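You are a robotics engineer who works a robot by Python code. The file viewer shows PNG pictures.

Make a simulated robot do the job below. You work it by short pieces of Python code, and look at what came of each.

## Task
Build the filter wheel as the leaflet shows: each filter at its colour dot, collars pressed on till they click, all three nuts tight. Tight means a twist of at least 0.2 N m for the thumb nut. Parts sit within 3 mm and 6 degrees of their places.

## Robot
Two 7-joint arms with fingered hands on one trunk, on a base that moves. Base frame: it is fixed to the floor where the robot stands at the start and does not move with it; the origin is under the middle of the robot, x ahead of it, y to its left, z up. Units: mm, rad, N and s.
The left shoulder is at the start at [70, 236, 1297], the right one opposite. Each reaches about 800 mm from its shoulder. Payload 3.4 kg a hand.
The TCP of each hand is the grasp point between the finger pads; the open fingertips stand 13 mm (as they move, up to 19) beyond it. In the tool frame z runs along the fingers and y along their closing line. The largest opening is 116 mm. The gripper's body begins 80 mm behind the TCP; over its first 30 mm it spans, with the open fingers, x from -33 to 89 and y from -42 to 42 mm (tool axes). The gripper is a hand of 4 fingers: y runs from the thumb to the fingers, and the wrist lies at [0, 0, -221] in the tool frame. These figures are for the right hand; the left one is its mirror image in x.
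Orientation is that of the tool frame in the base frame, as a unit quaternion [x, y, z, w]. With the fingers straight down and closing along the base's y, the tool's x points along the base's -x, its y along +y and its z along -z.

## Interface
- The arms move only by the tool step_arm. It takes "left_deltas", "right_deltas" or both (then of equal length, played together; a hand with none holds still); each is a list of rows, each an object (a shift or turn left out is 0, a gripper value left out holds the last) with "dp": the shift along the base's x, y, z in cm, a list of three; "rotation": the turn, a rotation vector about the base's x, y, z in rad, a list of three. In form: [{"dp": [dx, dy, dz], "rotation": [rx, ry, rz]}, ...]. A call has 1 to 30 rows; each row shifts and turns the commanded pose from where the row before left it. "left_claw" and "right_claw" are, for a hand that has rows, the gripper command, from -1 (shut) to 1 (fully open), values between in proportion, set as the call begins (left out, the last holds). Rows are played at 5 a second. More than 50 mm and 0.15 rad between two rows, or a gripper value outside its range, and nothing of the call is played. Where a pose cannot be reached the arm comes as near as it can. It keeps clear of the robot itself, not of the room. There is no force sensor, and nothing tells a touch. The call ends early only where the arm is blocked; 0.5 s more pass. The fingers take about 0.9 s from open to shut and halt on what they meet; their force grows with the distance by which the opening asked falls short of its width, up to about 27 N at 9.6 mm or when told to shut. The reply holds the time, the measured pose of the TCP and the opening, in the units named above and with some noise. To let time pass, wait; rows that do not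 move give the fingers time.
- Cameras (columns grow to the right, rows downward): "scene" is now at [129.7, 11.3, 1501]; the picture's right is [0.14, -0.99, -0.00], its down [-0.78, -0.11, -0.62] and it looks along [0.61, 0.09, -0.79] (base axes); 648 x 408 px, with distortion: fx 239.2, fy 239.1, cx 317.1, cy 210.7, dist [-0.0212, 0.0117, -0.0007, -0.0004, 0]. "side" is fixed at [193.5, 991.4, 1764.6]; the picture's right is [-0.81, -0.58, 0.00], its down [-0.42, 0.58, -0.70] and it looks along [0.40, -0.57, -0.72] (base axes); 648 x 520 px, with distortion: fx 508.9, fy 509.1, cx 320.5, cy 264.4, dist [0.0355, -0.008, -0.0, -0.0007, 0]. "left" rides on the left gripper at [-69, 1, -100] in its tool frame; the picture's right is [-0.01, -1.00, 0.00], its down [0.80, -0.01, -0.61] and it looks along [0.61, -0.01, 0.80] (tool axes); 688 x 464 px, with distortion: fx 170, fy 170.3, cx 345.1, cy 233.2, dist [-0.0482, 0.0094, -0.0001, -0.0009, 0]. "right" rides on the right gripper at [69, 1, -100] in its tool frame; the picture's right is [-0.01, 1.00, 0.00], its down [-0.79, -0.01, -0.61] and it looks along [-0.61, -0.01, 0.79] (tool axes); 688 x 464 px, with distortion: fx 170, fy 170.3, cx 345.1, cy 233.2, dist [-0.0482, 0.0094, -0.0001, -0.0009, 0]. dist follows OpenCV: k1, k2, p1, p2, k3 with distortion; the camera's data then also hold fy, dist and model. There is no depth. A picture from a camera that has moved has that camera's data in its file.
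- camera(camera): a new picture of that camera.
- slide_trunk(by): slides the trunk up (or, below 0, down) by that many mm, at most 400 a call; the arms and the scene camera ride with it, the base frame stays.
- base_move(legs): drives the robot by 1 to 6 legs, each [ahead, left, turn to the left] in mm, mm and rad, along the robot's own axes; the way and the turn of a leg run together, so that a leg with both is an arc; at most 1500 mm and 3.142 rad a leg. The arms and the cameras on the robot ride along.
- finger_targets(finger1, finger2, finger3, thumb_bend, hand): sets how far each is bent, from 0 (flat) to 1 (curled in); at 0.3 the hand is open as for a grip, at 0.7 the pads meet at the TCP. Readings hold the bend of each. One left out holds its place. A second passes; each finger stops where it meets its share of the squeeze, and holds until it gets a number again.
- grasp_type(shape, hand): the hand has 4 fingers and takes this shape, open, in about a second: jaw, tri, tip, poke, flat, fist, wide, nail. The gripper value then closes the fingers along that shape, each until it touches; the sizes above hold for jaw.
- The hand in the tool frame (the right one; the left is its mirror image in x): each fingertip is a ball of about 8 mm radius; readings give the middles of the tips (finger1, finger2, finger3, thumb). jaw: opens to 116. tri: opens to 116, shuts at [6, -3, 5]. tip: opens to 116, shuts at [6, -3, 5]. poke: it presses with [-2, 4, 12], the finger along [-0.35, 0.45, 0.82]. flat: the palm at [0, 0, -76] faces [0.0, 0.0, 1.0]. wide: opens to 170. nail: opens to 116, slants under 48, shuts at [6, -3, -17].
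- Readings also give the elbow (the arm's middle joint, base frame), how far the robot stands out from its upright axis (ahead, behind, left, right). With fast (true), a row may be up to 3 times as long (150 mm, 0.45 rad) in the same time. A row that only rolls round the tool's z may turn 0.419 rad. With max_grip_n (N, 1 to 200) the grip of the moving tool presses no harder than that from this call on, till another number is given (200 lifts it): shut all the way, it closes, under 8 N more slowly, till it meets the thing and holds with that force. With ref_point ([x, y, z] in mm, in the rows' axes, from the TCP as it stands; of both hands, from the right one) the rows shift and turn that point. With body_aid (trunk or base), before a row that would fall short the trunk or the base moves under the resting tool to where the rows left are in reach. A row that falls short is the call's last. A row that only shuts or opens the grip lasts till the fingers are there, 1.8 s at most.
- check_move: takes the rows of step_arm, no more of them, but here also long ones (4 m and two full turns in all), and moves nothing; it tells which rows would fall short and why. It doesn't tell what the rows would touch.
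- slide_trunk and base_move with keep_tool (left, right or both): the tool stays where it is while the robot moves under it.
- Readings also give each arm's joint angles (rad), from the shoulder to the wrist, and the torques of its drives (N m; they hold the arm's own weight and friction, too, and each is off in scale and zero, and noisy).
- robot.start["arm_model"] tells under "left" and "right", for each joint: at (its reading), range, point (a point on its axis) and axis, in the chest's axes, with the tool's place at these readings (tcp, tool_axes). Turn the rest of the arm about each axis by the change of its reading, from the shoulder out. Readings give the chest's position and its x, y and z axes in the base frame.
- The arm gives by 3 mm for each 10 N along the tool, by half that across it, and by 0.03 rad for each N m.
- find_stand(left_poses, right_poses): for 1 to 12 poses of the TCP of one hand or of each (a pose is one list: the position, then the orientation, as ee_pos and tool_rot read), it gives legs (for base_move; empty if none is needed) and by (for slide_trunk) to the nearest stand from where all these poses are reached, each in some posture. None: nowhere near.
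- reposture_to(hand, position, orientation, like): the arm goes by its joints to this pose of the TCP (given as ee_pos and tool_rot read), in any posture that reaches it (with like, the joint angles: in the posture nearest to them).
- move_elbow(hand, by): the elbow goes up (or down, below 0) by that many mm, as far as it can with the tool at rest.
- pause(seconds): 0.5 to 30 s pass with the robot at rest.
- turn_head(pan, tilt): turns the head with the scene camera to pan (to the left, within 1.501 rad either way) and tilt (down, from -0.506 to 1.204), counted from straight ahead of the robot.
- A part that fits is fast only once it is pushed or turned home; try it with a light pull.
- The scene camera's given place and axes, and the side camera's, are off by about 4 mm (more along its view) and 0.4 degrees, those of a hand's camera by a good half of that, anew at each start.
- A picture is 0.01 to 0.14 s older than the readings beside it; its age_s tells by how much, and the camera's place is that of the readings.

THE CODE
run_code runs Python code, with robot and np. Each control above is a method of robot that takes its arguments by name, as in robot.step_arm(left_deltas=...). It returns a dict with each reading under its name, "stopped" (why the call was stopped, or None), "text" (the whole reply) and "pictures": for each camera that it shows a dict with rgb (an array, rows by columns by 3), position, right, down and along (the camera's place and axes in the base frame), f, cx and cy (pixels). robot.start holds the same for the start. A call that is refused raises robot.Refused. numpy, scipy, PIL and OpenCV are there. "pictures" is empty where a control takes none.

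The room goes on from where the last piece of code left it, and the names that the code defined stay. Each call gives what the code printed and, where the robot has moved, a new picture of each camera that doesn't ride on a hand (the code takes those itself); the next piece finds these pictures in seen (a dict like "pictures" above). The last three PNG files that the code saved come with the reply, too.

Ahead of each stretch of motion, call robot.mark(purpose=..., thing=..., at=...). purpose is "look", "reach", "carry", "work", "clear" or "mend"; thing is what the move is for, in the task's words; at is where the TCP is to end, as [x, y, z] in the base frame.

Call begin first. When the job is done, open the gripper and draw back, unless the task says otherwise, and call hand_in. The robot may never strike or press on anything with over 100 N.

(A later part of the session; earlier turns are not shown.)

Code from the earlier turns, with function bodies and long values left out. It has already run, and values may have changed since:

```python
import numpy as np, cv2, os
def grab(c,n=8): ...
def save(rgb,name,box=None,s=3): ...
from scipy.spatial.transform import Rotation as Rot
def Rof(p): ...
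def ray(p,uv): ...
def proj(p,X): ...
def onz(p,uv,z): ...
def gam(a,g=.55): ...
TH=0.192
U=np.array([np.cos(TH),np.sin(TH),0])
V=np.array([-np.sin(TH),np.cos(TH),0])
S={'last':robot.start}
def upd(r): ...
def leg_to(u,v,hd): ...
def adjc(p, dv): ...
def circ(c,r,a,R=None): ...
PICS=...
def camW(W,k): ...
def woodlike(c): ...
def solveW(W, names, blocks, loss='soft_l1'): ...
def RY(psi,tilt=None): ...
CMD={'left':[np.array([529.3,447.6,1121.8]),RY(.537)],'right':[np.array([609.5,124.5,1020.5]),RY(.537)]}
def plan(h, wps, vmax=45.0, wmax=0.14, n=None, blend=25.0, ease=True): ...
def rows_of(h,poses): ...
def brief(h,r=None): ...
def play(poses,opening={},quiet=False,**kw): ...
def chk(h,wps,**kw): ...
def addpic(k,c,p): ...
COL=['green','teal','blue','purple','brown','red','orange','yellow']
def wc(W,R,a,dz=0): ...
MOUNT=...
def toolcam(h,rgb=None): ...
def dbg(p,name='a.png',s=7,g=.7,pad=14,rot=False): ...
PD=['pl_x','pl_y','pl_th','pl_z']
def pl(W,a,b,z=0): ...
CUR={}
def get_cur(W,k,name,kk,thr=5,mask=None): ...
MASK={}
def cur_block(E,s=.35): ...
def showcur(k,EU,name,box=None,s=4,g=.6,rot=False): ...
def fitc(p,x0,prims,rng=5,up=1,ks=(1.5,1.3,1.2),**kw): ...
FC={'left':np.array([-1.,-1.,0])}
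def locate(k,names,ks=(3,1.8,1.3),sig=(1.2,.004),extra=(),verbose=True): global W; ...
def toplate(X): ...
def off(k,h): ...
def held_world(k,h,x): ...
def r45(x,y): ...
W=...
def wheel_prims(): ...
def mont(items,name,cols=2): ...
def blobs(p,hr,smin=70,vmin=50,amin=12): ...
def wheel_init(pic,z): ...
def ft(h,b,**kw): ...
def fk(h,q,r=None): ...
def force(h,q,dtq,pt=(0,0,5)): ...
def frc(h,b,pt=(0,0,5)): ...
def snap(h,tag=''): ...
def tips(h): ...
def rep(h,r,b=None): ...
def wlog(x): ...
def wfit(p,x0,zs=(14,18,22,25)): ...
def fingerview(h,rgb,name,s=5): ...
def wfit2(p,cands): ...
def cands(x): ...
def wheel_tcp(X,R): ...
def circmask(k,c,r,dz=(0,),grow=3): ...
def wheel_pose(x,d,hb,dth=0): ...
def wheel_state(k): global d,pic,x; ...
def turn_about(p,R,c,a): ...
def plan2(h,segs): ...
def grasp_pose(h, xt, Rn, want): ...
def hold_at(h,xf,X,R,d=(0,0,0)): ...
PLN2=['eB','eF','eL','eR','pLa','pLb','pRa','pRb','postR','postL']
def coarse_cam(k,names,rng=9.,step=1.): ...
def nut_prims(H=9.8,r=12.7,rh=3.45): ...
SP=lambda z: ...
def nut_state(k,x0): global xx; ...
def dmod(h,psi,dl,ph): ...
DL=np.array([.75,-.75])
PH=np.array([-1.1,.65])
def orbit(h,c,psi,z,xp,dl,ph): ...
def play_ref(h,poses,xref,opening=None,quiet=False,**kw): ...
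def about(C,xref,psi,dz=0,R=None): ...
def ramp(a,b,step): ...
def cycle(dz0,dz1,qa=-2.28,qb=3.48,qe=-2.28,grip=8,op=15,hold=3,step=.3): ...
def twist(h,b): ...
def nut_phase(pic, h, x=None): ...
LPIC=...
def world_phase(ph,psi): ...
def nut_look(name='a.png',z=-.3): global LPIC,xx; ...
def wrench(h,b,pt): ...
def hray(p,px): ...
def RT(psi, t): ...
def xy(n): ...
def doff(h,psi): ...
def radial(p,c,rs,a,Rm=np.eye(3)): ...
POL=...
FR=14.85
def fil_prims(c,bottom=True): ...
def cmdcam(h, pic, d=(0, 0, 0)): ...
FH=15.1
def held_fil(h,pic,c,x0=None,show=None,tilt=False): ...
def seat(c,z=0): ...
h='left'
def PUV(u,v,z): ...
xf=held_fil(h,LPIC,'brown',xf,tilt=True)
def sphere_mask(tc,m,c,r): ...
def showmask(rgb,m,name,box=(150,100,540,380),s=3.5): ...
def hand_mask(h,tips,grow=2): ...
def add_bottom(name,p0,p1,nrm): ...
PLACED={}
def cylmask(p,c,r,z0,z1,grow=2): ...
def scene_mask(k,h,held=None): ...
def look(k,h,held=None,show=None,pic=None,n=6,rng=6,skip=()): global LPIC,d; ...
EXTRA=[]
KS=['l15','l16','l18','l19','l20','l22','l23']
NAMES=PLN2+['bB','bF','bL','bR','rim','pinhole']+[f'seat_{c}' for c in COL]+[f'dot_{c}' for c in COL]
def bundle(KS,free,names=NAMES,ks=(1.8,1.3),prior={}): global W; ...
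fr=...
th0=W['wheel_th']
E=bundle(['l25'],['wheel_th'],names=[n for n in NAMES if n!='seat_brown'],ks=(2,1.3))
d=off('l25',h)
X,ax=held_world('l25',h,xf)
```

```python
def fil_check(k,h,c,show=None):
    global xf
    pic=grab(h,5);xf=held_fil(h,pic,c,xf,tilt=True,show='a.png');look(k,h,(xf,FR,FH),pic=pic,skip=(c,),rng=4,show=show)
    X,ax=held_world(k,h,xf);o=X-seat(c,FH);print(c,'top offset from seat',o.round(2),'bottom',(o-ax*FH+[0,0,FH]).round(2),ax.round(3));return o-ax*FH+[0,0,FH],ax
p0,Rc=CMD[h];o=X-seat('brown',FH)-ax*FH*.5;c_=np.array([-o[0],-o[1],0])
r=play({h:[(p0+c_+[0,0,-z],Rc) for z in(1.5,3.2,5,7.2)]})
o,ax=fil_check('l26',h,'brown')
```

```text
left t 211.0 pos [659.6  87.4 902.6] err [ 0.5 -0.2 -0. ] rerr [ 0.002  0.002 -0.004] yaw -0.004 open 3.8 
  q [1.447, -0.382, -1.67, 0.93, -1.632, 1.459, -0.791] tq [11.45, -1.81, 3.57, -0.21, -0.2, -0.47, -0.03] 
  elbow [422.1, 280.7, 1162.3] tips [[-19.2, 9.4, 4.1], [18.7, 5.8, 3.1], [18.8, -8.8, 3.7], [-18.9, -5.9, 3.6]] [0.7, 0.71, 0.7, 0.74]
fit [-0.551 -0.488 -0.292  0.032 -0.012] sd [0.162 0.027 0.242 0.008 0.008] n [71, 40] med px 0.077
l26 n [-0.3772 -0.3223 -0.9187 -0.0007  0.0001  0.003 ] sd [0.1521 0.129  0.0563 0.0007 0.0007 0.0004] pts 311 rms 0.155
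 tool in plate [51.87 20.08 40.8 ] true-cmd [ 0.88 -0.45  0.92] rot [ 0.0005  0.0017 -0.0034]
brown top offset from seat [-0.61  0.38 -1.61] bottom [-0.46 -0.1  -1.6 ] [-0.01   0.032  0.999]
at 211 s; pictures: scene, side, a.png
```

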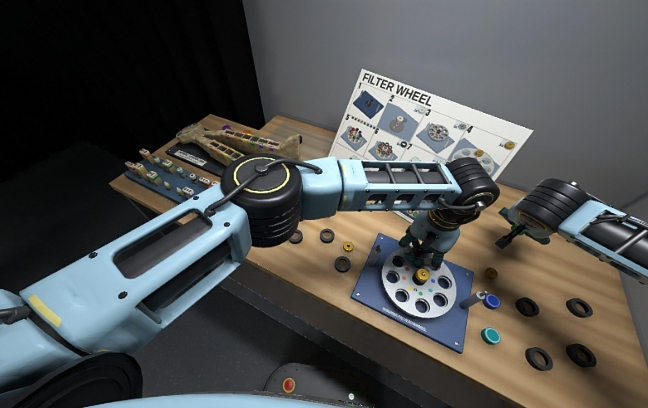

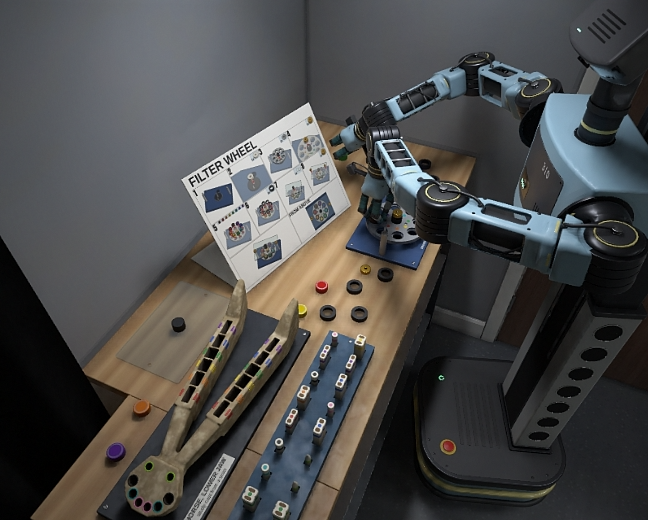

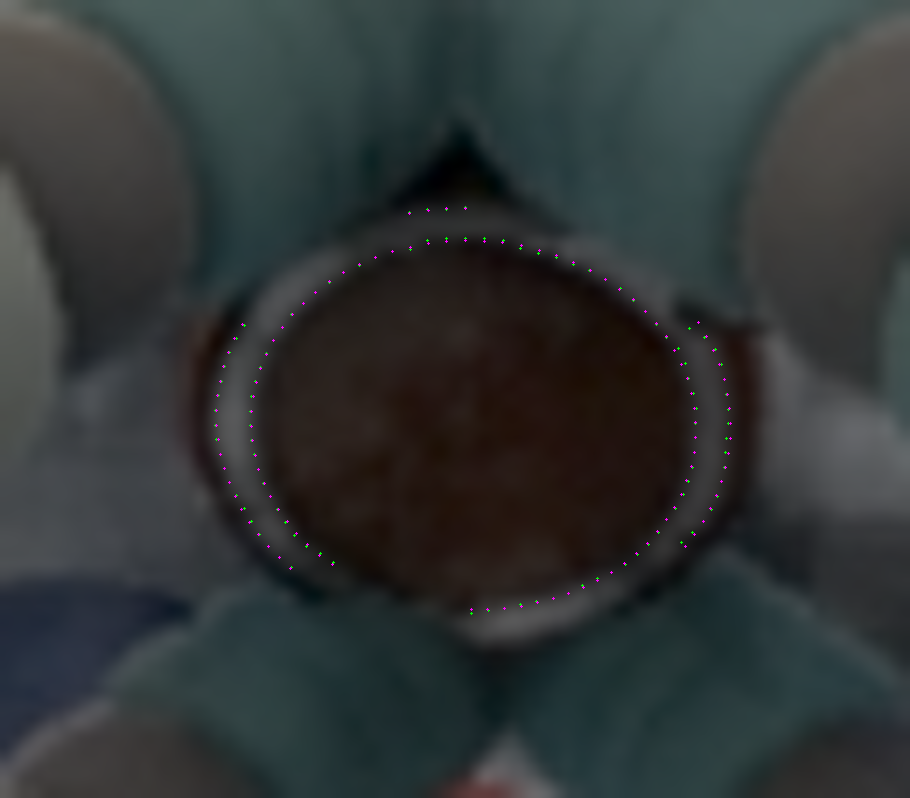

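```python
p0,Rc=CMD[h]
r=play({h:[(p0+[.2,0,-1.5],Rc)]},{},True)
robot.mark(purpose='clear',thing='brown filter',at=[float(v) for v in p0+[0,0,70]])
r=play({h:[CMD[h],(p0+[.2,0,0],Rc),(p0+[0,0,10],Rc)]},{h:28},True)
def placed_check(k,h,c,show='a.png'):
    PLACED[c]='filter';look(k,h,rng=4);p=camW(W,k)
    x=fitc(p,[*seat(c,FH-5.8),0,0],fil_prims(c,False),free=(0,1,2,3,4),rng=5,ks=(1.3,1.1),prior=(3,3,6,.2,.2),verbose=False);dbg(p,show,s=12,g=.6,pad=22)
    # height, taking the filter as centred on its seat
    dv=x[:3]-p['position'];cc=(seat(c)-p['position'])[:2];s=(cc@dv[:2])/(dv[:2]@dv[:2])
    print(c,'top vs wheel top',(x[:3]-seat(c)).round(2),'tilt',x[3:].round(3),'on axis',(p['position']+s*dv-seat(c)).round(2));return x
placed_check('l27',h,'brown')
```

```text
l27 n [-0.4017 -0.1273 -0.998   0.0011 -0.0007  0.0001] sd [0.1581 0.1358 0.0574 0.0007 0.0008 0.0004] pts 328 rms 0.167
 tool in plate [52.17 20.29 48.55] true-cmd [ 1.13 -0.19 -1.33] rot [ 0.      0.0012 -0.0032]
brown top vs wheel top [-0.53  0.35  8.91] tilt [ 0.005 -0.01 ] on axis [-0.    0.36  9.78]
at 213 s; pictures: scene, side, a.png
```

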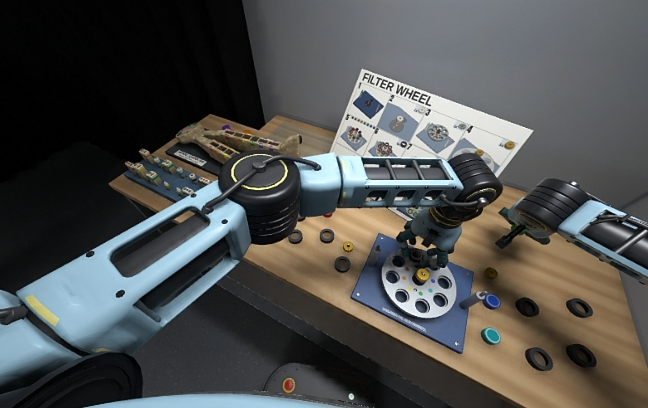

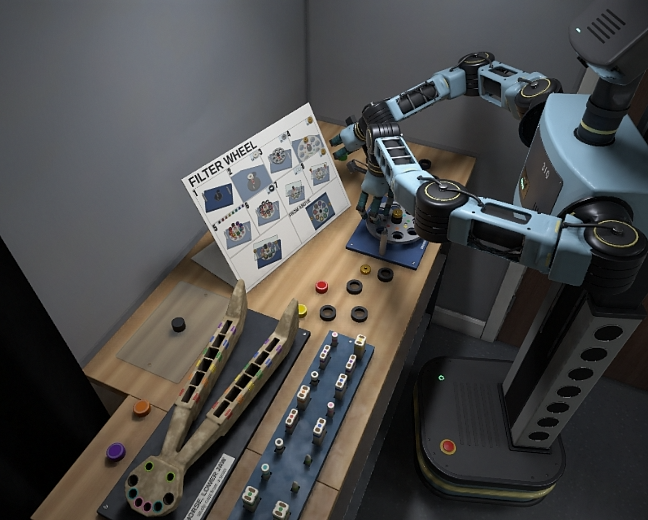

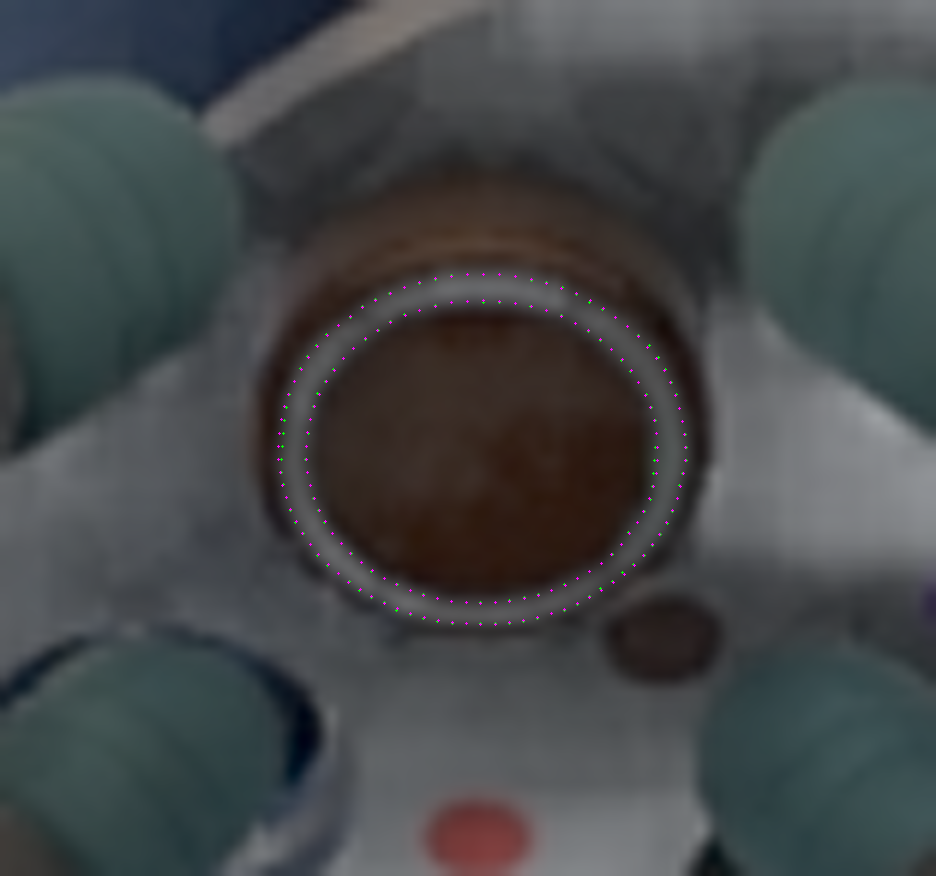

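```python
for q4 in (.035,.2,.4,.6,1.,1.5,2.,2.3,2.5):
    pts,ax,t,T=fk('left',[1.4,.3,-1.6,q4,-1.7,1.5,0]);print(q4,np.linalg.norm(pts[5]-pts[1]).round(1),end='; ')
sd=grab('side',10);sdc=adjc(sd,np.array([W[f'm_side{j}'] for j in range(6)]))
for n,px in(('orange',(141.3,406.5)),('purple',(115,451))):
    x=fitc(sdc,[*onz(sdc,np.array(px),W['zt']+FH),0,0],fil_prims(n),free=(0,1),rng=4);W[n+'_x'],W[n+'_y']=x[:2];print(n,x[:3]@U,x[:3]@V)
save(gam(sd['rgb'],.6),'a.png',(60,250,330,520),5)
save(gam(sd['rgb'],.35),'b.png',(250,250,648,520),3.5)
```

```text
(p, z, x0, x1, y0, y1, res=1.0, grid=50)
0.035 578.0; 0.2 579.9; 0.4 577.0; 0.6 568.3; 1.0 534.0; 1.5 461.7; 2.0 360.8; 2.3 289.2; 2.5 237.9; fit [754.181 796.174 867.216   0.      0.   ] sd [0.154 0.178] n [26, 24, 12] med px 0.265
orange 892.250815153883 637.6293021380465
fit [724.151 881.263 867.216   0.      0.   ] sd [0.178 0.136] n [27, 22, 11] med px 0.272
purple 879.0091960143717 726.8853681896912
at 213 s; pictures: a.png, b.png
```

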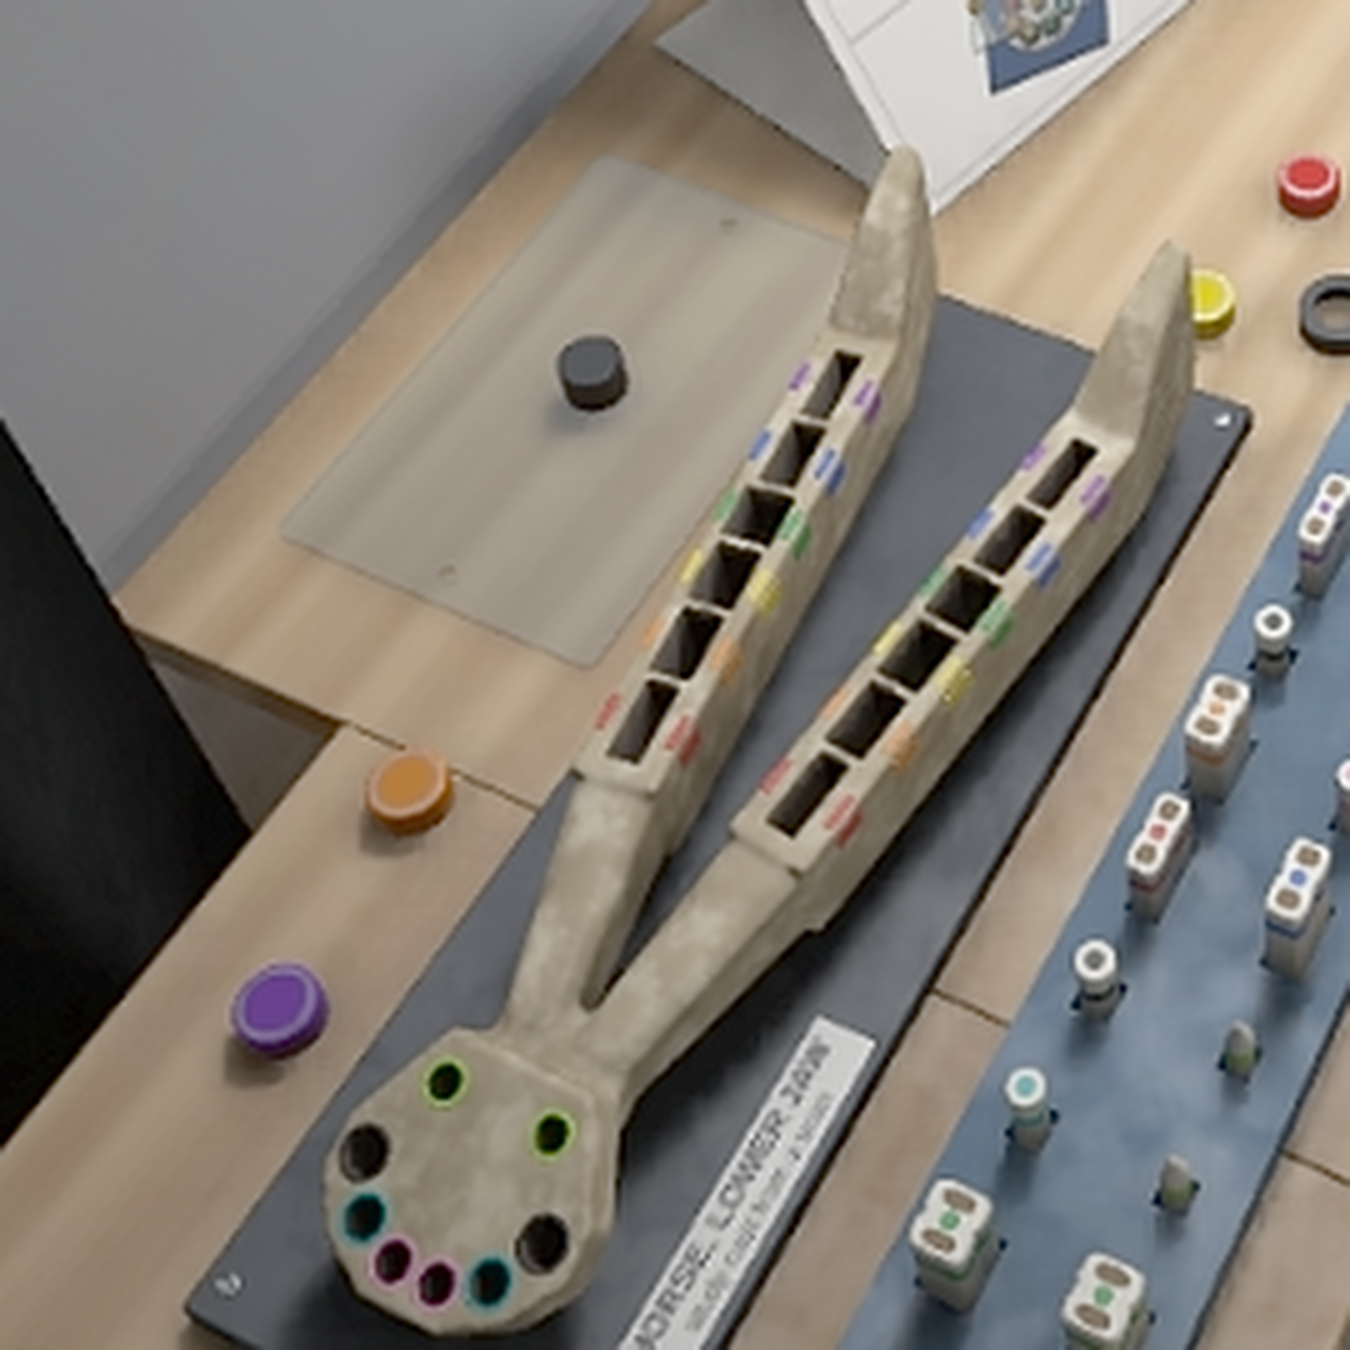

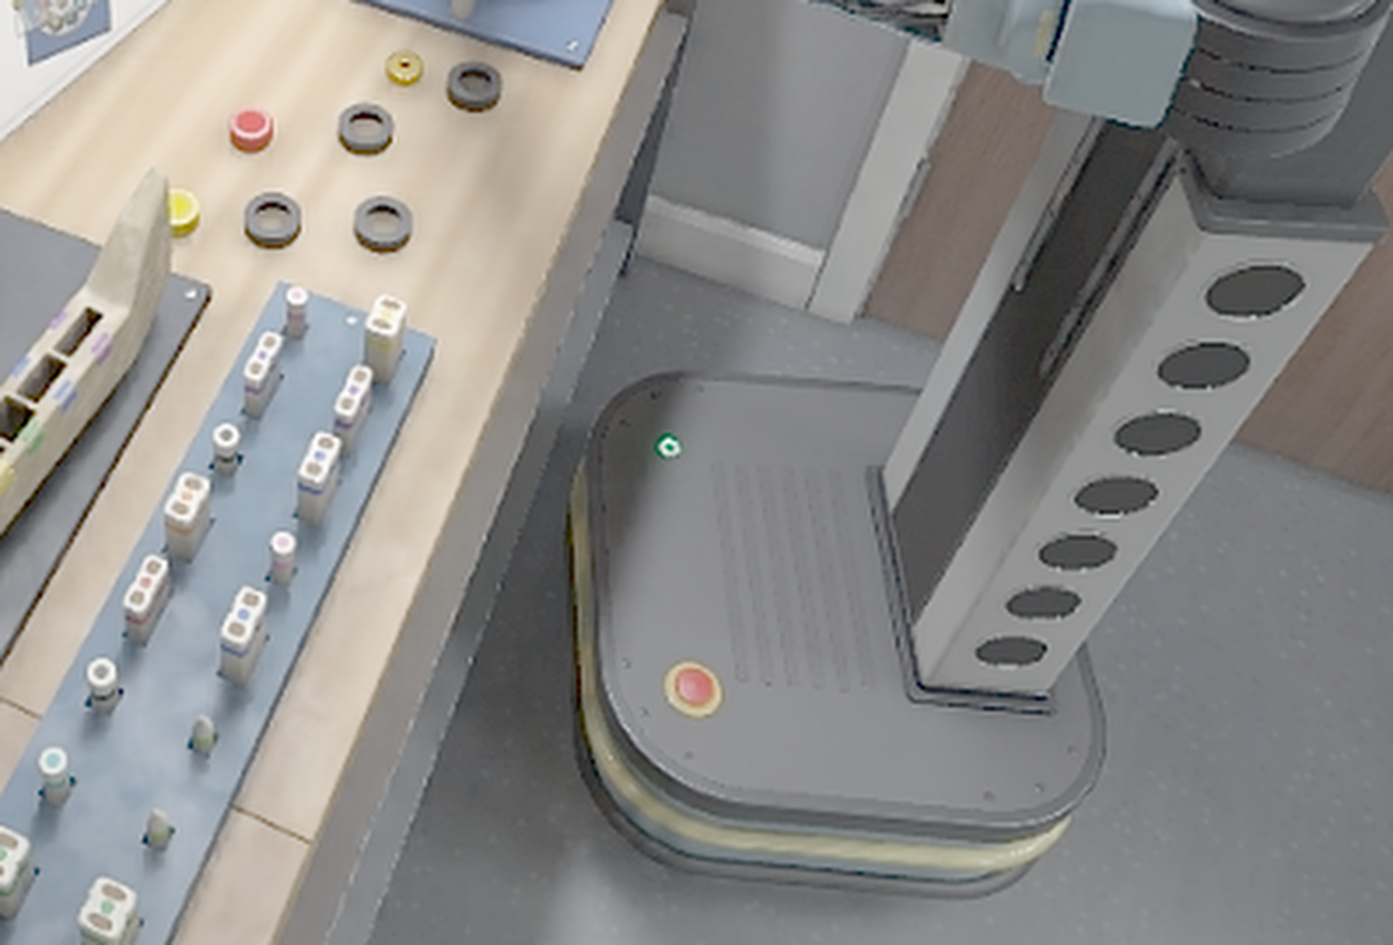

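```python
p0=CMD['left'][0];tr=xy('red')+[0,0,70]
wl=[(np.r_[p0[:2],975],RY(-.25)),(np.r_[p0[:2]*.35+tr[:2]*.65,980],RY(-.9)),(tr,RY(-1.25))]
Rr=RT(TH,.74);wr=[(PUV(800,-200,965),RT(TH-.25,.74)),(PUV(765,-125,985),Rr)]
r=chk('left',wl);r=chk('right',wr)
robot.mark(purpose='reach',thing='red filter',at=[float(v) for v in xy('red')+[0,0,16]])
pl_=plan('left',wl);pr_=plan('right',wr,n=len(pl_))
r=play({'left':pl_,'right':pr_})
print(leg_to(218,280,-.44))
```

```text
every row is in reach
left fingertips at the last pose, as now bent (base frame): [[679.0, 328.0, 916.0], [666.0, 364.0, 917.0], [625.0, 350.0, 917.0], [637.0, 314.0, 916.0]]
every row is in reach
right fingertips at the last pose, as now bent (base frame): [[760.0, 41.0, 969.0], [790.0, 32.0, 995.0], [793.0, 20.0, 995.0], [768.0, 1.0, 969.0]]
left t 216.8 pos [650.8 339.1 920. ] err [-1.7 -0.1 -2.1] rerr [-0.     0.003 -0.003] yaw -1.253 open 27.5 
  q [1.491, 0.248, -1.628, 1.216, -1.616, 1.473, -2.388] tq [15.27, -0.62, 5.05, 0.17, 0.02, -0.03, 0.02] 
  elbow [364.5, 439.1, 1176.1] tips [[-18.1, 22.2, 5.6], [19.1, 22.2, 4.7], [19.6, -22.2, 3.5], [-18.6, -22.7, 5.2]] [0.6, 0.61, 0.6, 0.61]
right t 216.8 pos [774.3  23.4 986.4] err [-0.5  0.1  1.4] rerr [-0.001  0.002 -0.001] yaw 0.191 open 17.4 
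  q [1.059, 1.288, -1.216, 2.363, 0.642, -1.454, -0.131] tq [6.18, 2.93, 5.55, 0.4, -0.67, 0.19, -0.09] 
  elbow [604.2, -307.2, 1156.4] tips [[18.7, 21.1, 4.8], [-19.5, 5.9, 3.8], [-19.4, -5.4, 4.3], [18.9, -19.4, 4.5]] [0.61, 0.71, 0.71, 0.61]
[-5.437937741586019, 298.37810706943196, -0.788]
at 217 s; pictures: scene, side
```

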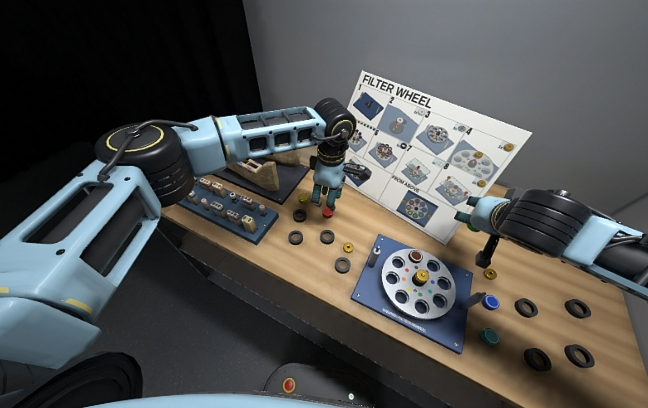

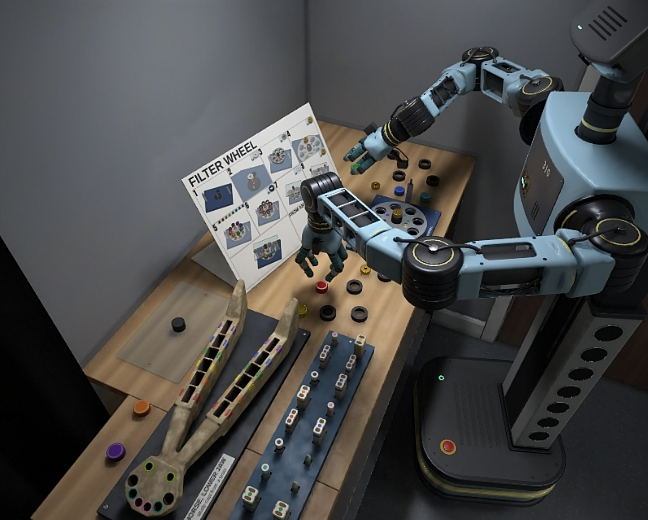

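```python
import inspect
print(COL,POL,EXTRA,PLACED,DL,PH,xf)
for c in COL: print(c,seat(c).round(1),'uv',round(seat(c)@U,1),round(seat(c)@V,1),'ang',round(np.arctan2(*(seat(c)-SP(0))[1::-1]),3))
brief('left');brief('right')
print({k:S['last'][k] for k in S['last'] if k not in('text','pictures')})
p=grab('side',4);save(p['rgb'],'a.png',s=2);p=grab('scene',4);save(p['rgb'],'b.png',s=2.2)
```

```text
['green', 'teal', 'blue', 'purple', 'brown', 'red', 'orange', 'yellow'] {'green': (1, 0, 1), 'red': (0, 1, 1), 'yellow': (0, 0, 1), 'blue': (1, 0.6, 0), 'teal': (1, 0, 0), 'purple': (0.2, 1, 0), 'orange': (0, 0.5, 1), 'brown': (1, 1, 1)} [] {'brown': 'filter'} [ 0.75 -0.75] [-1.1   0.65] [-0.5513983  -0.48761314 -0.2921311   0.0322006  -0.01187924]
green [565.5  27.3 890.4] uv 560.3 -81.1 ang -2.575
teal [600.6   2.6 890.4] uv 590.0 -112.0 ang -1.788
blue [642.8  10.  890.4] uv 632.9 -112.9 ang -1.002
purple [667.5  45.1 890.4] uv 663.8 -83.1 ang -0.219
brown [660.1  87.3 890.4] uv 664.6 -40.3 ang 0.564
red [625.  112.  890.4] uv 634.9 -9.4 ang 1.348
orange [582.8 104.6 890.4] uv 592.0 -8.5 ang 2.133
yellow [558.1  69.5 890.4] uv 561.1 -38.3 ang 2.92
left t 216.8 pos [650.8 339.1 920. ] err [-1.7 -0.1 -2.1] rerr [-0.     0.003 -0.003] yaw -1.253 open 27.5 
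  q [1.491, 0.248, -1.628, 1.216, -1.616, 1.473, -2.388] tq [15.27, -0.62, 5.05, 0.17, 0.02, -0.03, 0.02] 
  elbow [364.5, 439.1, 1176.1] tips [[-18.1, 22.2, 5.6], [19.1, 22.2, 4.7], [19.6, -22.2, 3.5], [-18.6, -22.7, 5.2]] [0.6, 0.61, 0.6, 0.61]
right t 216.8 pos [774.3  23.4 986.4] err [-0.5  0.1  1.4] rerr [-0.001  0.002 -0.001] yaw 0.191 open 17.4 
  q [1.059, 1.288, -1.216, 2.363, 0.642, -1.454, -0.131] tq [6.18, 2.93, 5.55, 0.4, -0.67, 0.19, -0.09] 
  elbow [604.2, -307.2, 1156.4] tips [[18.7, 21.1, 4.8], [-19.5, 5.9, 3.8], [-19.4, -5.4, 4.3], [18.9, -19.4, 4.5]] [0.61, 0.71, 0.71, 0.61]
{'stopped': None, 'clock': 216.8, 'left_ee_pos': [650.8, 339.1, 920.0], 'left_tool_rot': [0.586, 0.81, -0.001, -0.001], 'left_opening': 27.5, 'left_shape': 'jaw', 'left_bend': [0.6, 0.61, 0.6, 0.61], 'left_fingertips': [[-18.1, 22.2, 5.6], [19.1, 22.2, 4.7], [19.6, -22.2, 3.5], [-18.6, -22.7, 5.2]], 'left_joint angles': [1.491, 0.248, -1.628, 1.216, -1.616, 1.473, -2.388], 'left_joint torques': [15.27, -0.62, 5.05, 0.17, 0.02, -0.03, 0.02], 'left_elbow': [364.5, 439.1, 1176.1], 'right_ee_pos': [774.3, 23.4, 986.4], 'right_tool_rot': [-0.089, 0.928, 0.034, 0.359], 'right_opening': 17.4, 'right_shape': 'jaw', 'right_bend': [0.61, 0.71, 0.71, 0.61], 'right_fingertips': [[18.7, 21.1, 4.8], [-19.5, 5.9, 3.8], [-19.4, -5.4, 4.3], [18.9, -19.4, 4.5]], 'right_joint angles': [1.059, 1.288, -1.216, 2.363, 0.642, -1.454, -0.131], 'right_joint torques': [6.18, 2.93, 5.55, 0.4, -0.67, 0.19, -0.09], 'right_elbow': [604.2, -307.2, 1156.4], "left joints allow a turn about the tool's z of": [0.524, -5.411], "right joints allow a turn about the tool's z of": [4.538, -2.967], 'trunk travel left (down, up)': [-704.0, 236.0], 'robot x, y, heading': [208.1, 29.6, 0.54], 'stands out': [601.0, 263.0, 340.0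, 559.0], 'chest position': [214.5, 29.5, 1197.6], 'chest axes': [[0.8597, 0.5108, -0.0028], [-0.5108, 0.8597, 0.001], [0.0029, 0.0005, 1.0]], 'head pan, tilt': [0.145, 0.906]}
at 217 s; pictures: a.png, b.png
```

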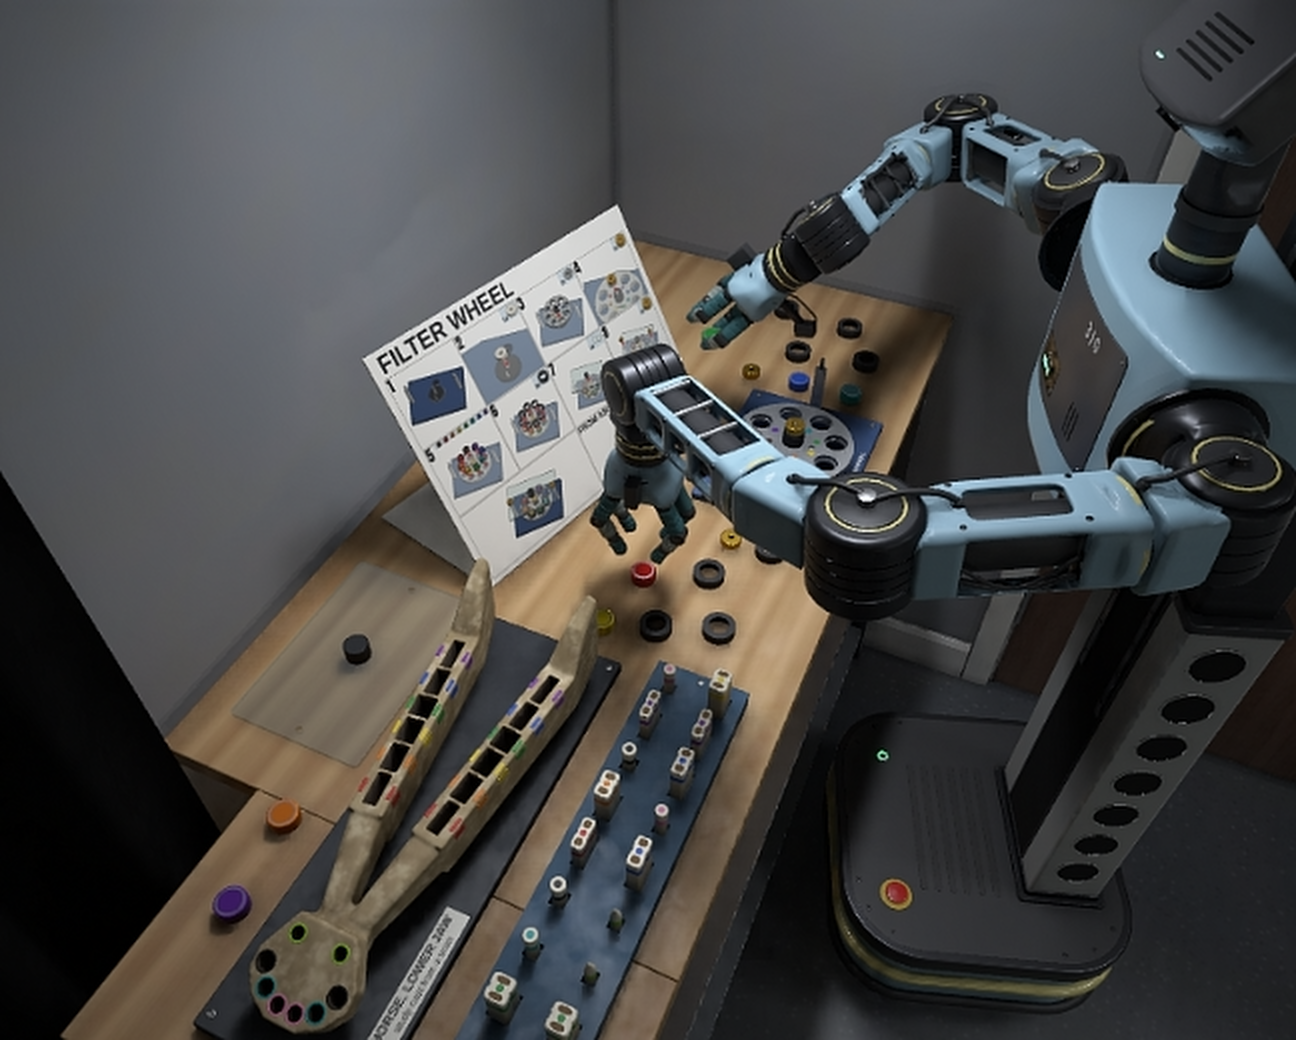

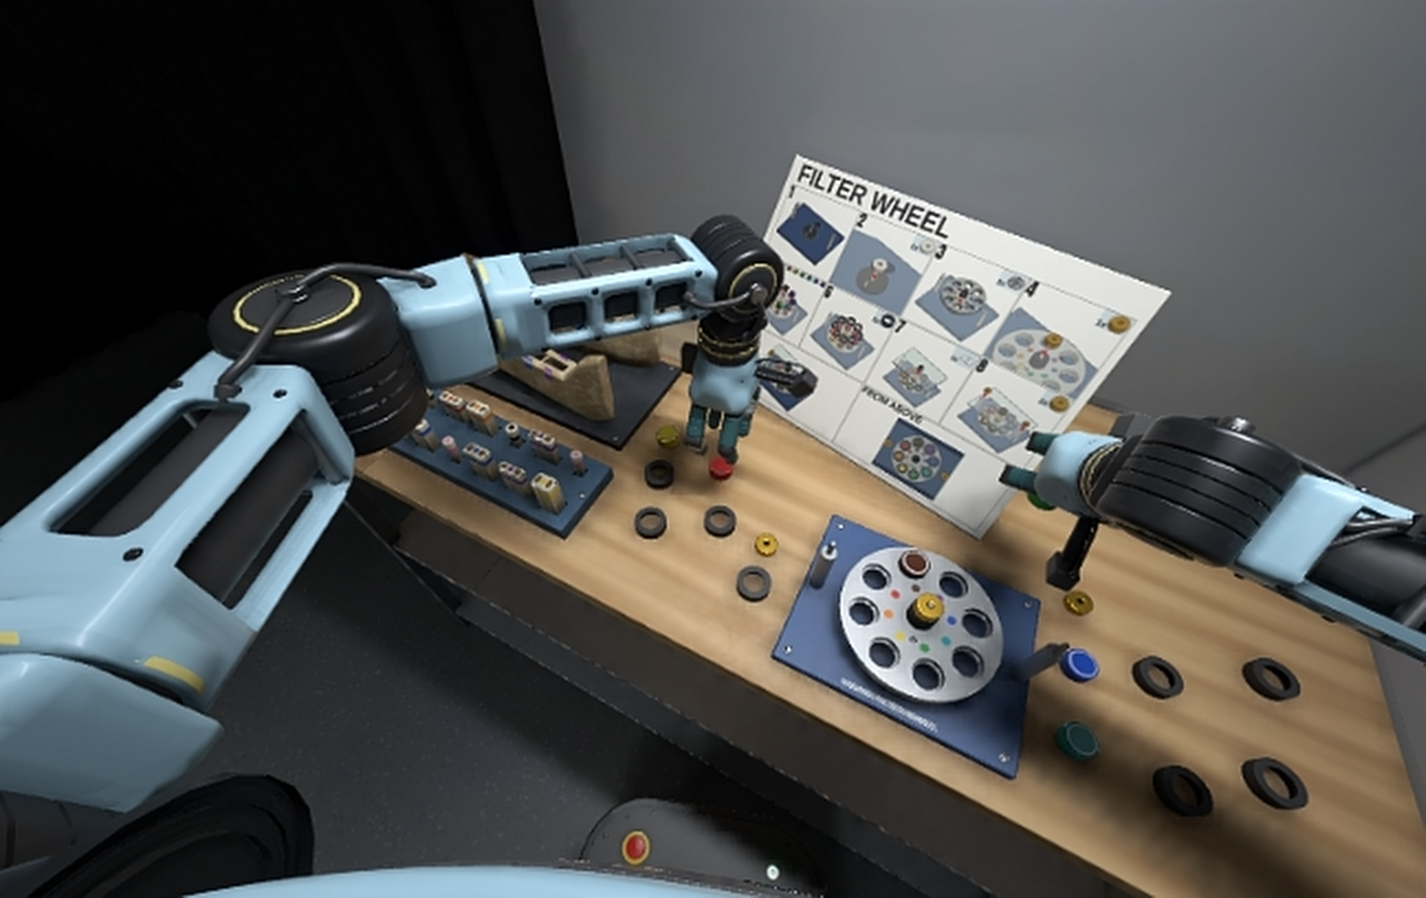

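```python
print(robot.start['stands out'], [k for k in robot.start.keys()])
ps=grab('side',8);save(gam(ps['rgb'],.5),'a.png',box=(340,280,600,520),s=5)
pc=grab('scene',8);save(gam(pc['rgb'],.45),'b.png',box=(100,200,520,408),s=3.5)
print([k for k in PICS][:10])
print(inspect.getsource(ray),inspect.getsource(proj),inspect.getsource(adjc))
```

```text
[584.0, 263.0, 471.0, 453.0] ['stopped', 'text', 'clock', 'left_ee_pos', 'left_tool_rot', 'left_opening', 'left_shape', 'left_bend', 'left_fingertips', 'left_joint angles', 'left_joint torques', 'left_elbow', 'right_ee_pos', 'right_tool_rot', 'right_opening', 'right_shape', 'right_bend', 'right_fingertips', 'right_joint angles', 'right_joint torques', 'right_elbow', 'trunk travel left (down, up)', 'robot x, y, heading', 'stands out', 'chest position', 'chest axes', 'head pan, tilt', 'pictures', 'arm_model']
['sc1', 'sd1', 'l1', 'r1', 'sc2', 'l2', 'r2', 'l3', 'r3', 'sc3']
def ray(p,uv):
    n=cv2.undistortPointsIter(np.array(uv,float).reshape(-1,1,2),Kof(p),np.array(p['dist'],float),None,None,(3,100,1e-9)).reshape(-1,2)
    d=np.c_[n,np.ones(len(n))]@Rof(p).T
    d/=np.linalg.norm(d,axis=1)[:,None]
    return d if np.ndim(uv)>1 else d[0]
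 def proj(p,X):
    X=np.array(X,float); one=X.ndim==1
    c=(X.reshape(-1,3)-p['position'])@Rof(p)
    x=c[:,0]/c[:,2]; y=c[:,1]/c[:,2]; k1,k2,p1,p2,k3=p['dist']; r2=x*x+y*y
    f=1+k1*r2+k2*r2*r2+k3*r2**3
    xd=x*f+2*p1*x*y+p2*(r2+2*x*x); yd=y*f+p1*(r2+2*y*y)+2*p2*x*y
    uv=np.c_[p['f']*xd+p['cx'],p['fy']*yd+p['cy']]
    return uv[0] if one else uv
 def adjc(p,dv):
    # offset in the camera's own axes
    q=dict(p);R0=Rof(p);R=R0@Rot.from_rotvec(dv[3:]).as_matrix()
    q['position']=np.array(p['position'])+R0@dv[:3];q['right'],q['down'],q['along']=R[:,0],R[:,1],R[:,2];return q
at 217 s; pictures: a.png, b.png
```

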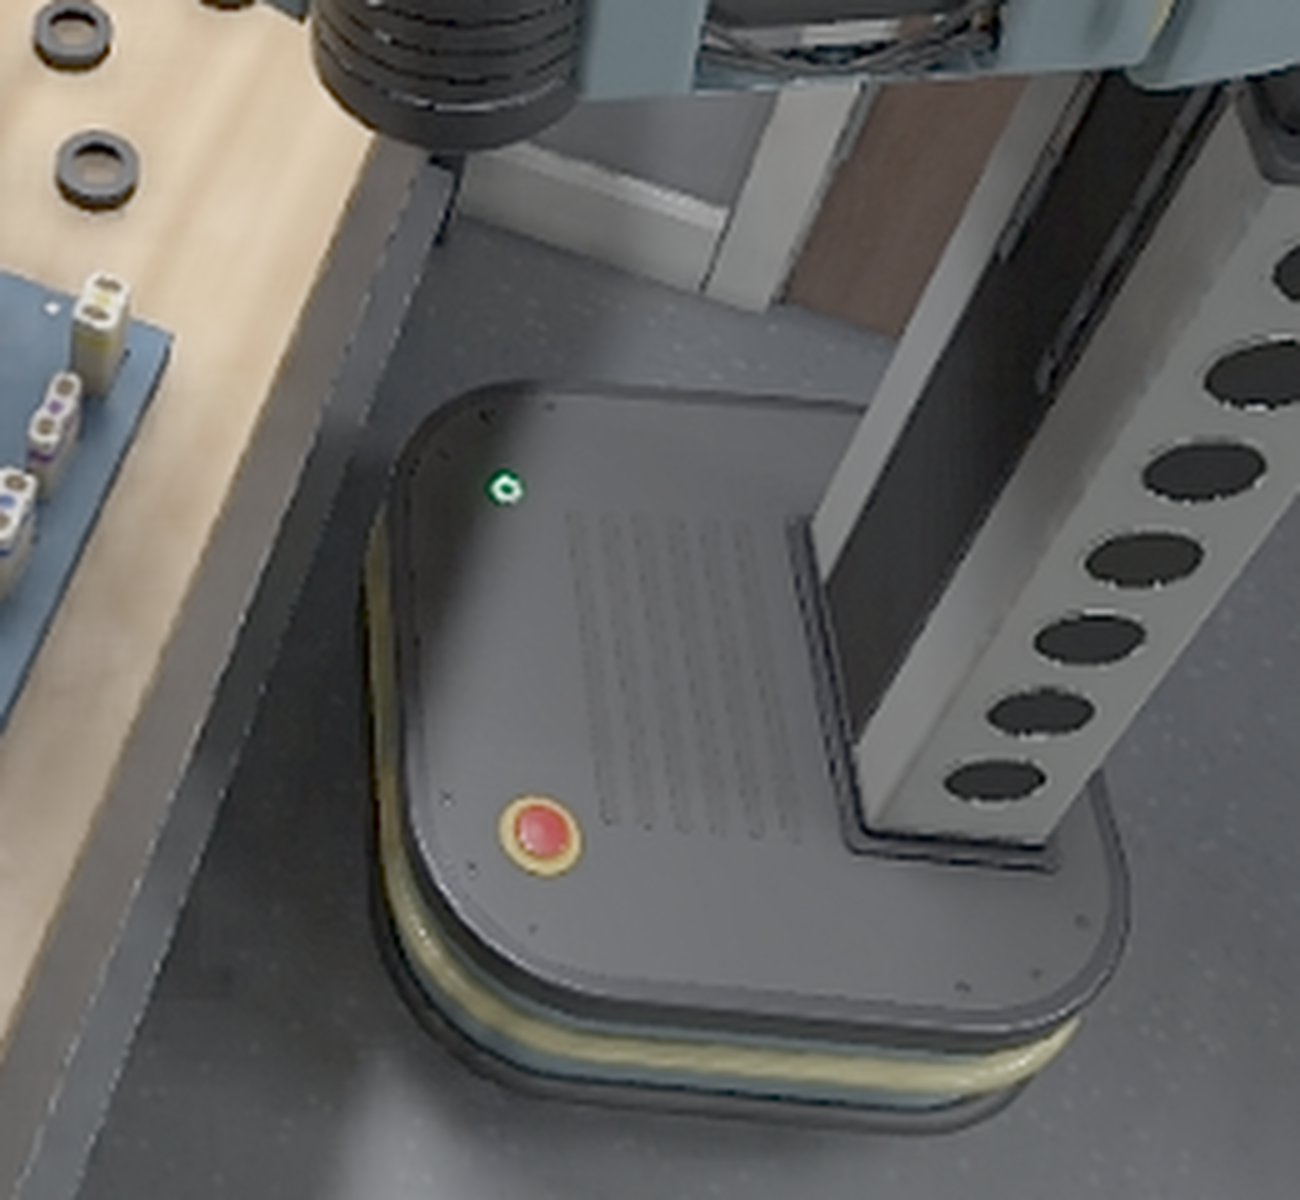

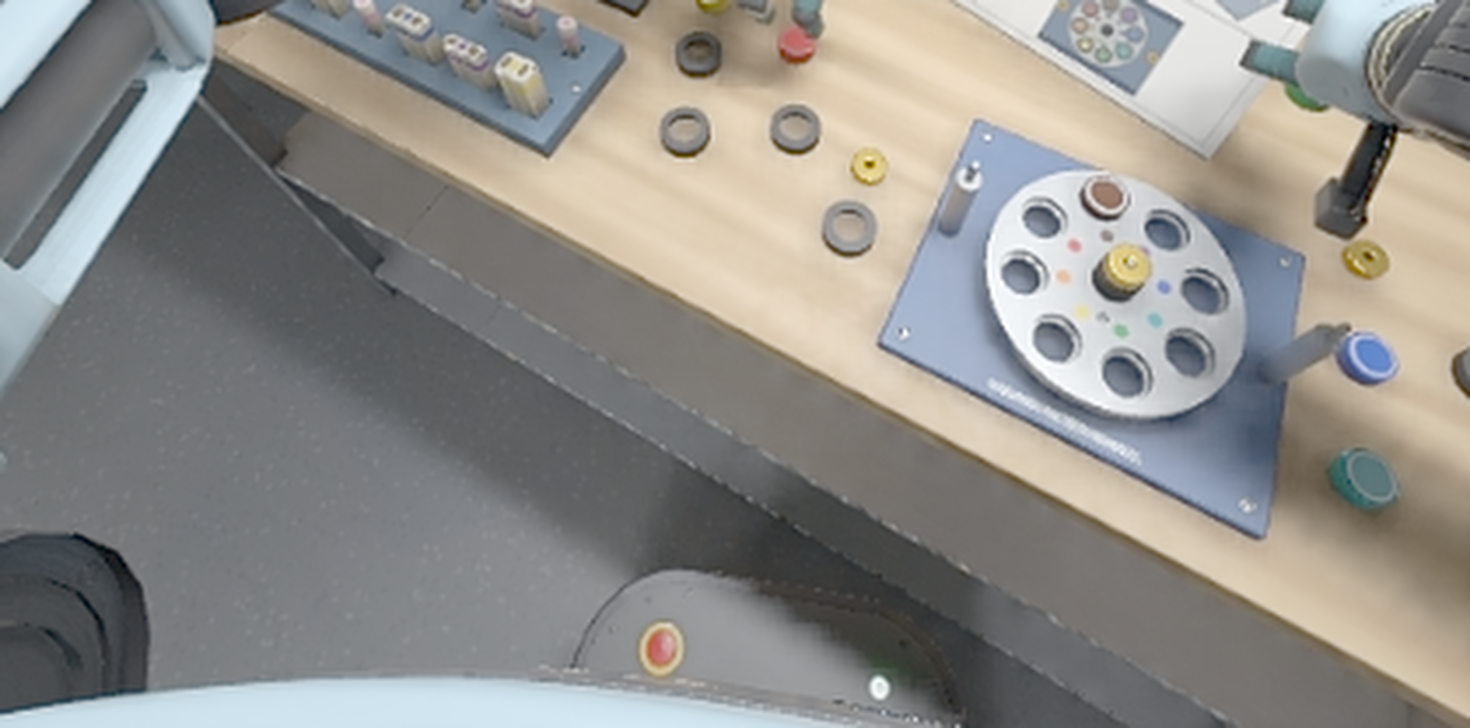

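```python
def tri(p1,uv1,p2,uv2):
    d1=ray(p1,uv1);d2=ray(p2,uv2);M=np.c_[d1,-d2];s=np.linalg.lstsq(M,np.array(p2['position'])-np.array(p1['position']),rcond=None)[0]
    a=p1['position']+s[0]*d1;b=p2['position']+s[1]*d2;return (a+b)/2,np.linalg.norm(a-b)
sA=lambda x,y:np.array([340+x/5-.4,280+y/5-.4]);sB=lambda x,y:np.array([100+x/3.5-.36,200+y/3.5-.36])
print(tri(ps,sA(540,833),pc,sB(661,650)),tri(ps,sA(504,488),pc,sB(879,686)))
bx,by,bh=S['last']['robot x, y, heading']
def loc(X): d=X[:2]-[bx,by];return np.array([d[0]*np.cos(bh)+d[1]*np.sin(bh),-d[0]*np.sin(bh)+d[1]*np.cos(bh)])
def onz(p,uv,z): d=ray(p,uv);return p['position']+d*(z-p['position'][2])/d[2]
zt_=tri(ps,sA(504,488),pc,sB(879,686))[0][2]
for q in [(860,400),(700,390),(520,380),(450,402),(405,450),(390,510),(400,700),(410,830),(445,910),(500,965),(580,995),(800,1013),(1000,1033),(1080,1005),(1125,930),(1120,830)]:
    X=onz(ps,sA(*q),zt_);print(q,loc(X).round(),'u',round(X@U))
for q in [(367,560),(370,750),(385,890),(430,980),(520,1050),(700,1078),(950,1098)]:
    X=onz(ps,sA(*q),zt_*.5);print('b',q,loc(X).round(),'u',round(X@U))
```

```text
(array([274.15872842, 209.93690462, 269.15850895]), np.float64(8.355299977696365)) (array([398.41917474,   5.68902202, 269.11782416]), np.float64(7.59042755560555))
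(860, 400) [ -96. -211.] u 192
(700, 390) [  13. -210.] u 294
(520, 380) [ 136. -208.] u 409
(450, 402) [ 186. -186.] u 448
(405, 450) [ 219. -144.] u 465
(390, 510) [231. -97.] u 461
(400, 700) [233.  40.] u 415
(410, 830) [231. 124.] u 385
(445, 910) [214. 171.] u 352
(500, 965) [184. 201.] u 314
(580, 995) [140. 214.] u 268
(800, 1013) [ 15. 214.] u 151
(1000, 1033) [-96. 215.] u 46
(1080, 1005) [-145.  195.] u 7
(1125, 930) [-182.  148.] u -12
(1120, 830) [-195.   87.] u -3
b (367, 560) [ 228. -138.] u 471
b (370, 750) [232.   6.] u 426
b (385, 890) [228. 102.] u 389
b (430, 980) [202. 158.] u 346
b (520, 1050) [150. 196.] u 284
b (700, 1078) [ 41. 203.] u 179
b (950, 1098) [-109.  202.] u 39
at 217 s; pictures: none, as the robot has not moved
```

```python
robot.mark(purpose='reach',thing='red filter',at=[652.5,339.2,868])
lg=leg_to(218,280,-.44);print(lg)
r=upd(robot.base_move(legs=[lg],keep_tool='both'))
print(r['robot x, y, heading'],r['chest position']);brief('left');brief('right')
x_,y_,h_=r['robot x, y, heading'];print(np.array([x_,y_,0])@U,np.array([x_,y_,0])@V,h_-TH)
```

```text
[-5.437937741586019, 298.37810706943196, -0.788]
[159.9, 316.1, -0.246] [166.4, 314.5, 1199.0]
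left t 223.5 pos [648.8 341.1 921.2] err [-3.7  1.9 -0.9] rerr [0.001 0.002 0.   ] yaw -1.25 open 27.5 
  q [1.485, 0.721, -1.628, 1.791, -1.663, 1.471, -1.496] tq [13.24, 0.37, 5.73, 0.48, 0.07, 0.02, 0.04] 
  elbow [544.5, 627.7, 1176.0] tips [[-18.1, 22.2, 5.6], [19.1, 22.2, 4.7], [19.6, -22.2, 3.5], [-18.6, -22.7, 5.2]] [0.6, 0.61, 0.6, 0.61]
right t 223.5 pos [775.1  25.2 985.5] err [0.3 1.9 0.5] rerr [ 0.002 -0.002  0.002] yaw 0.194 open 17.4 
  q [1.243, 0.682, -1.253, 1.508, 1.038, -0.96, -1.161] tq [12.37, 0.35, 6.94, 0.88, -0.07, 0.7, -0.17] 
  elbow [351.6, -131.2, 1136.2] tips [[18.7, 21.1, 4.8], [-19.5, 5.9, 3.8], [-19.4, -5.4, 4.3], [18.9, -19.4, 4.5]] [0.61, 0.71, 0.71, 0.61]
217.28076608513044 279.77899972917703 -0.438
at 224 s; pictures: scene, side
```

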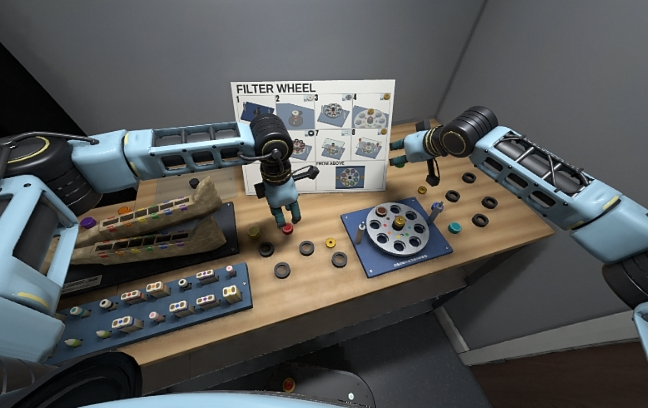

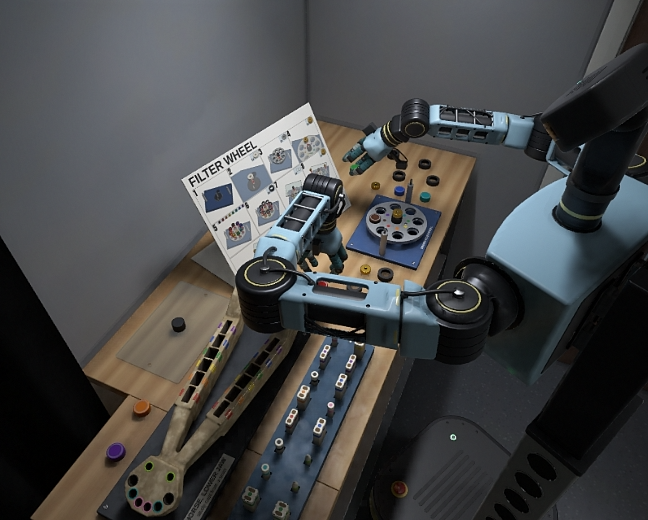

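```python
def avg_meas(h,n=12):
    P=[];Q=[]
    for i in range(n):
        r=robot.camera(camera=h);P.append(r[h+'_ee_pos']);Q.append(r[h+'_tool_rot'])
    return np.mean(P,0),Rot.from_quat(Q).mean(),np.std(P,0)
for h in('left','right'):
    p,R,s=avg_meas(h);print(h,p.round(2),s.round(2),CMD[h][0].round(2),(R*CMD[h][1].inv()).as_rotvec().round(4))
pl_=grab('left',6);pr_=grab('right',6)
save(gam(pl_['rgb'],.7),'a.png',s=2);save(gam(pr_['rgb'],.7),'b.png',s=2);save(gam(pr_['rgb'],.6),'c.png',box=(260,170,430,310),s=8)
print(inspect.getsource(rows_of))
```

```text
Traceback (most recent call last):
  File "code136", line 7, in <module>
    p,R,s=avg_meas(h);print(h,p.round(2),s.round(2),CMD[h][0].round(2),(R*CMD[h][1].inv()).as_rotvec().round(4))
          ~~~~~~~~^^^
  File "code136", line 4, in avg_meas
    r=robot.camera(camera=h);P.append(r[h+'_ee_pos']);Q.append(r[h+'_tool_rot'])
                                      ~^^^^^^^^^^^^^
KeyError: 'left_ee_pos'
at 224 s; pictures: none, as the robot has not moved
```

```python
for h in('left','right'):
    P=np.array([robot.camera(camera=h)['pictures'][h]['position'] for i in range(8)]);print(h,P.mean(0).round(2),P.std(0).round(2), (CMD[h][0]+CMD[h][1].apply(MOUNT[h][0])).round(2))
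pl_=grab('left',6);pr_=grab('right',6)
save(gam(pl_['rgb'],.7),'a.png',s=2);save(gam(pr_['rgb'],.7),'b.png',s=2);save(gam(pr_['rgb'],.6),'c.png',box=(260,170,430,310),s=8)
```

```text
left [ 670.5  277.2 1021.7] [0. 0. 0.] [ 675.19  274.02 1022.12]
right [ 660.4    4.6 1013.1] [0. 0. 0.] [ 658.4     1.67 1012.32]
at 224 s; pictures: a.png, b.png, c.png
```

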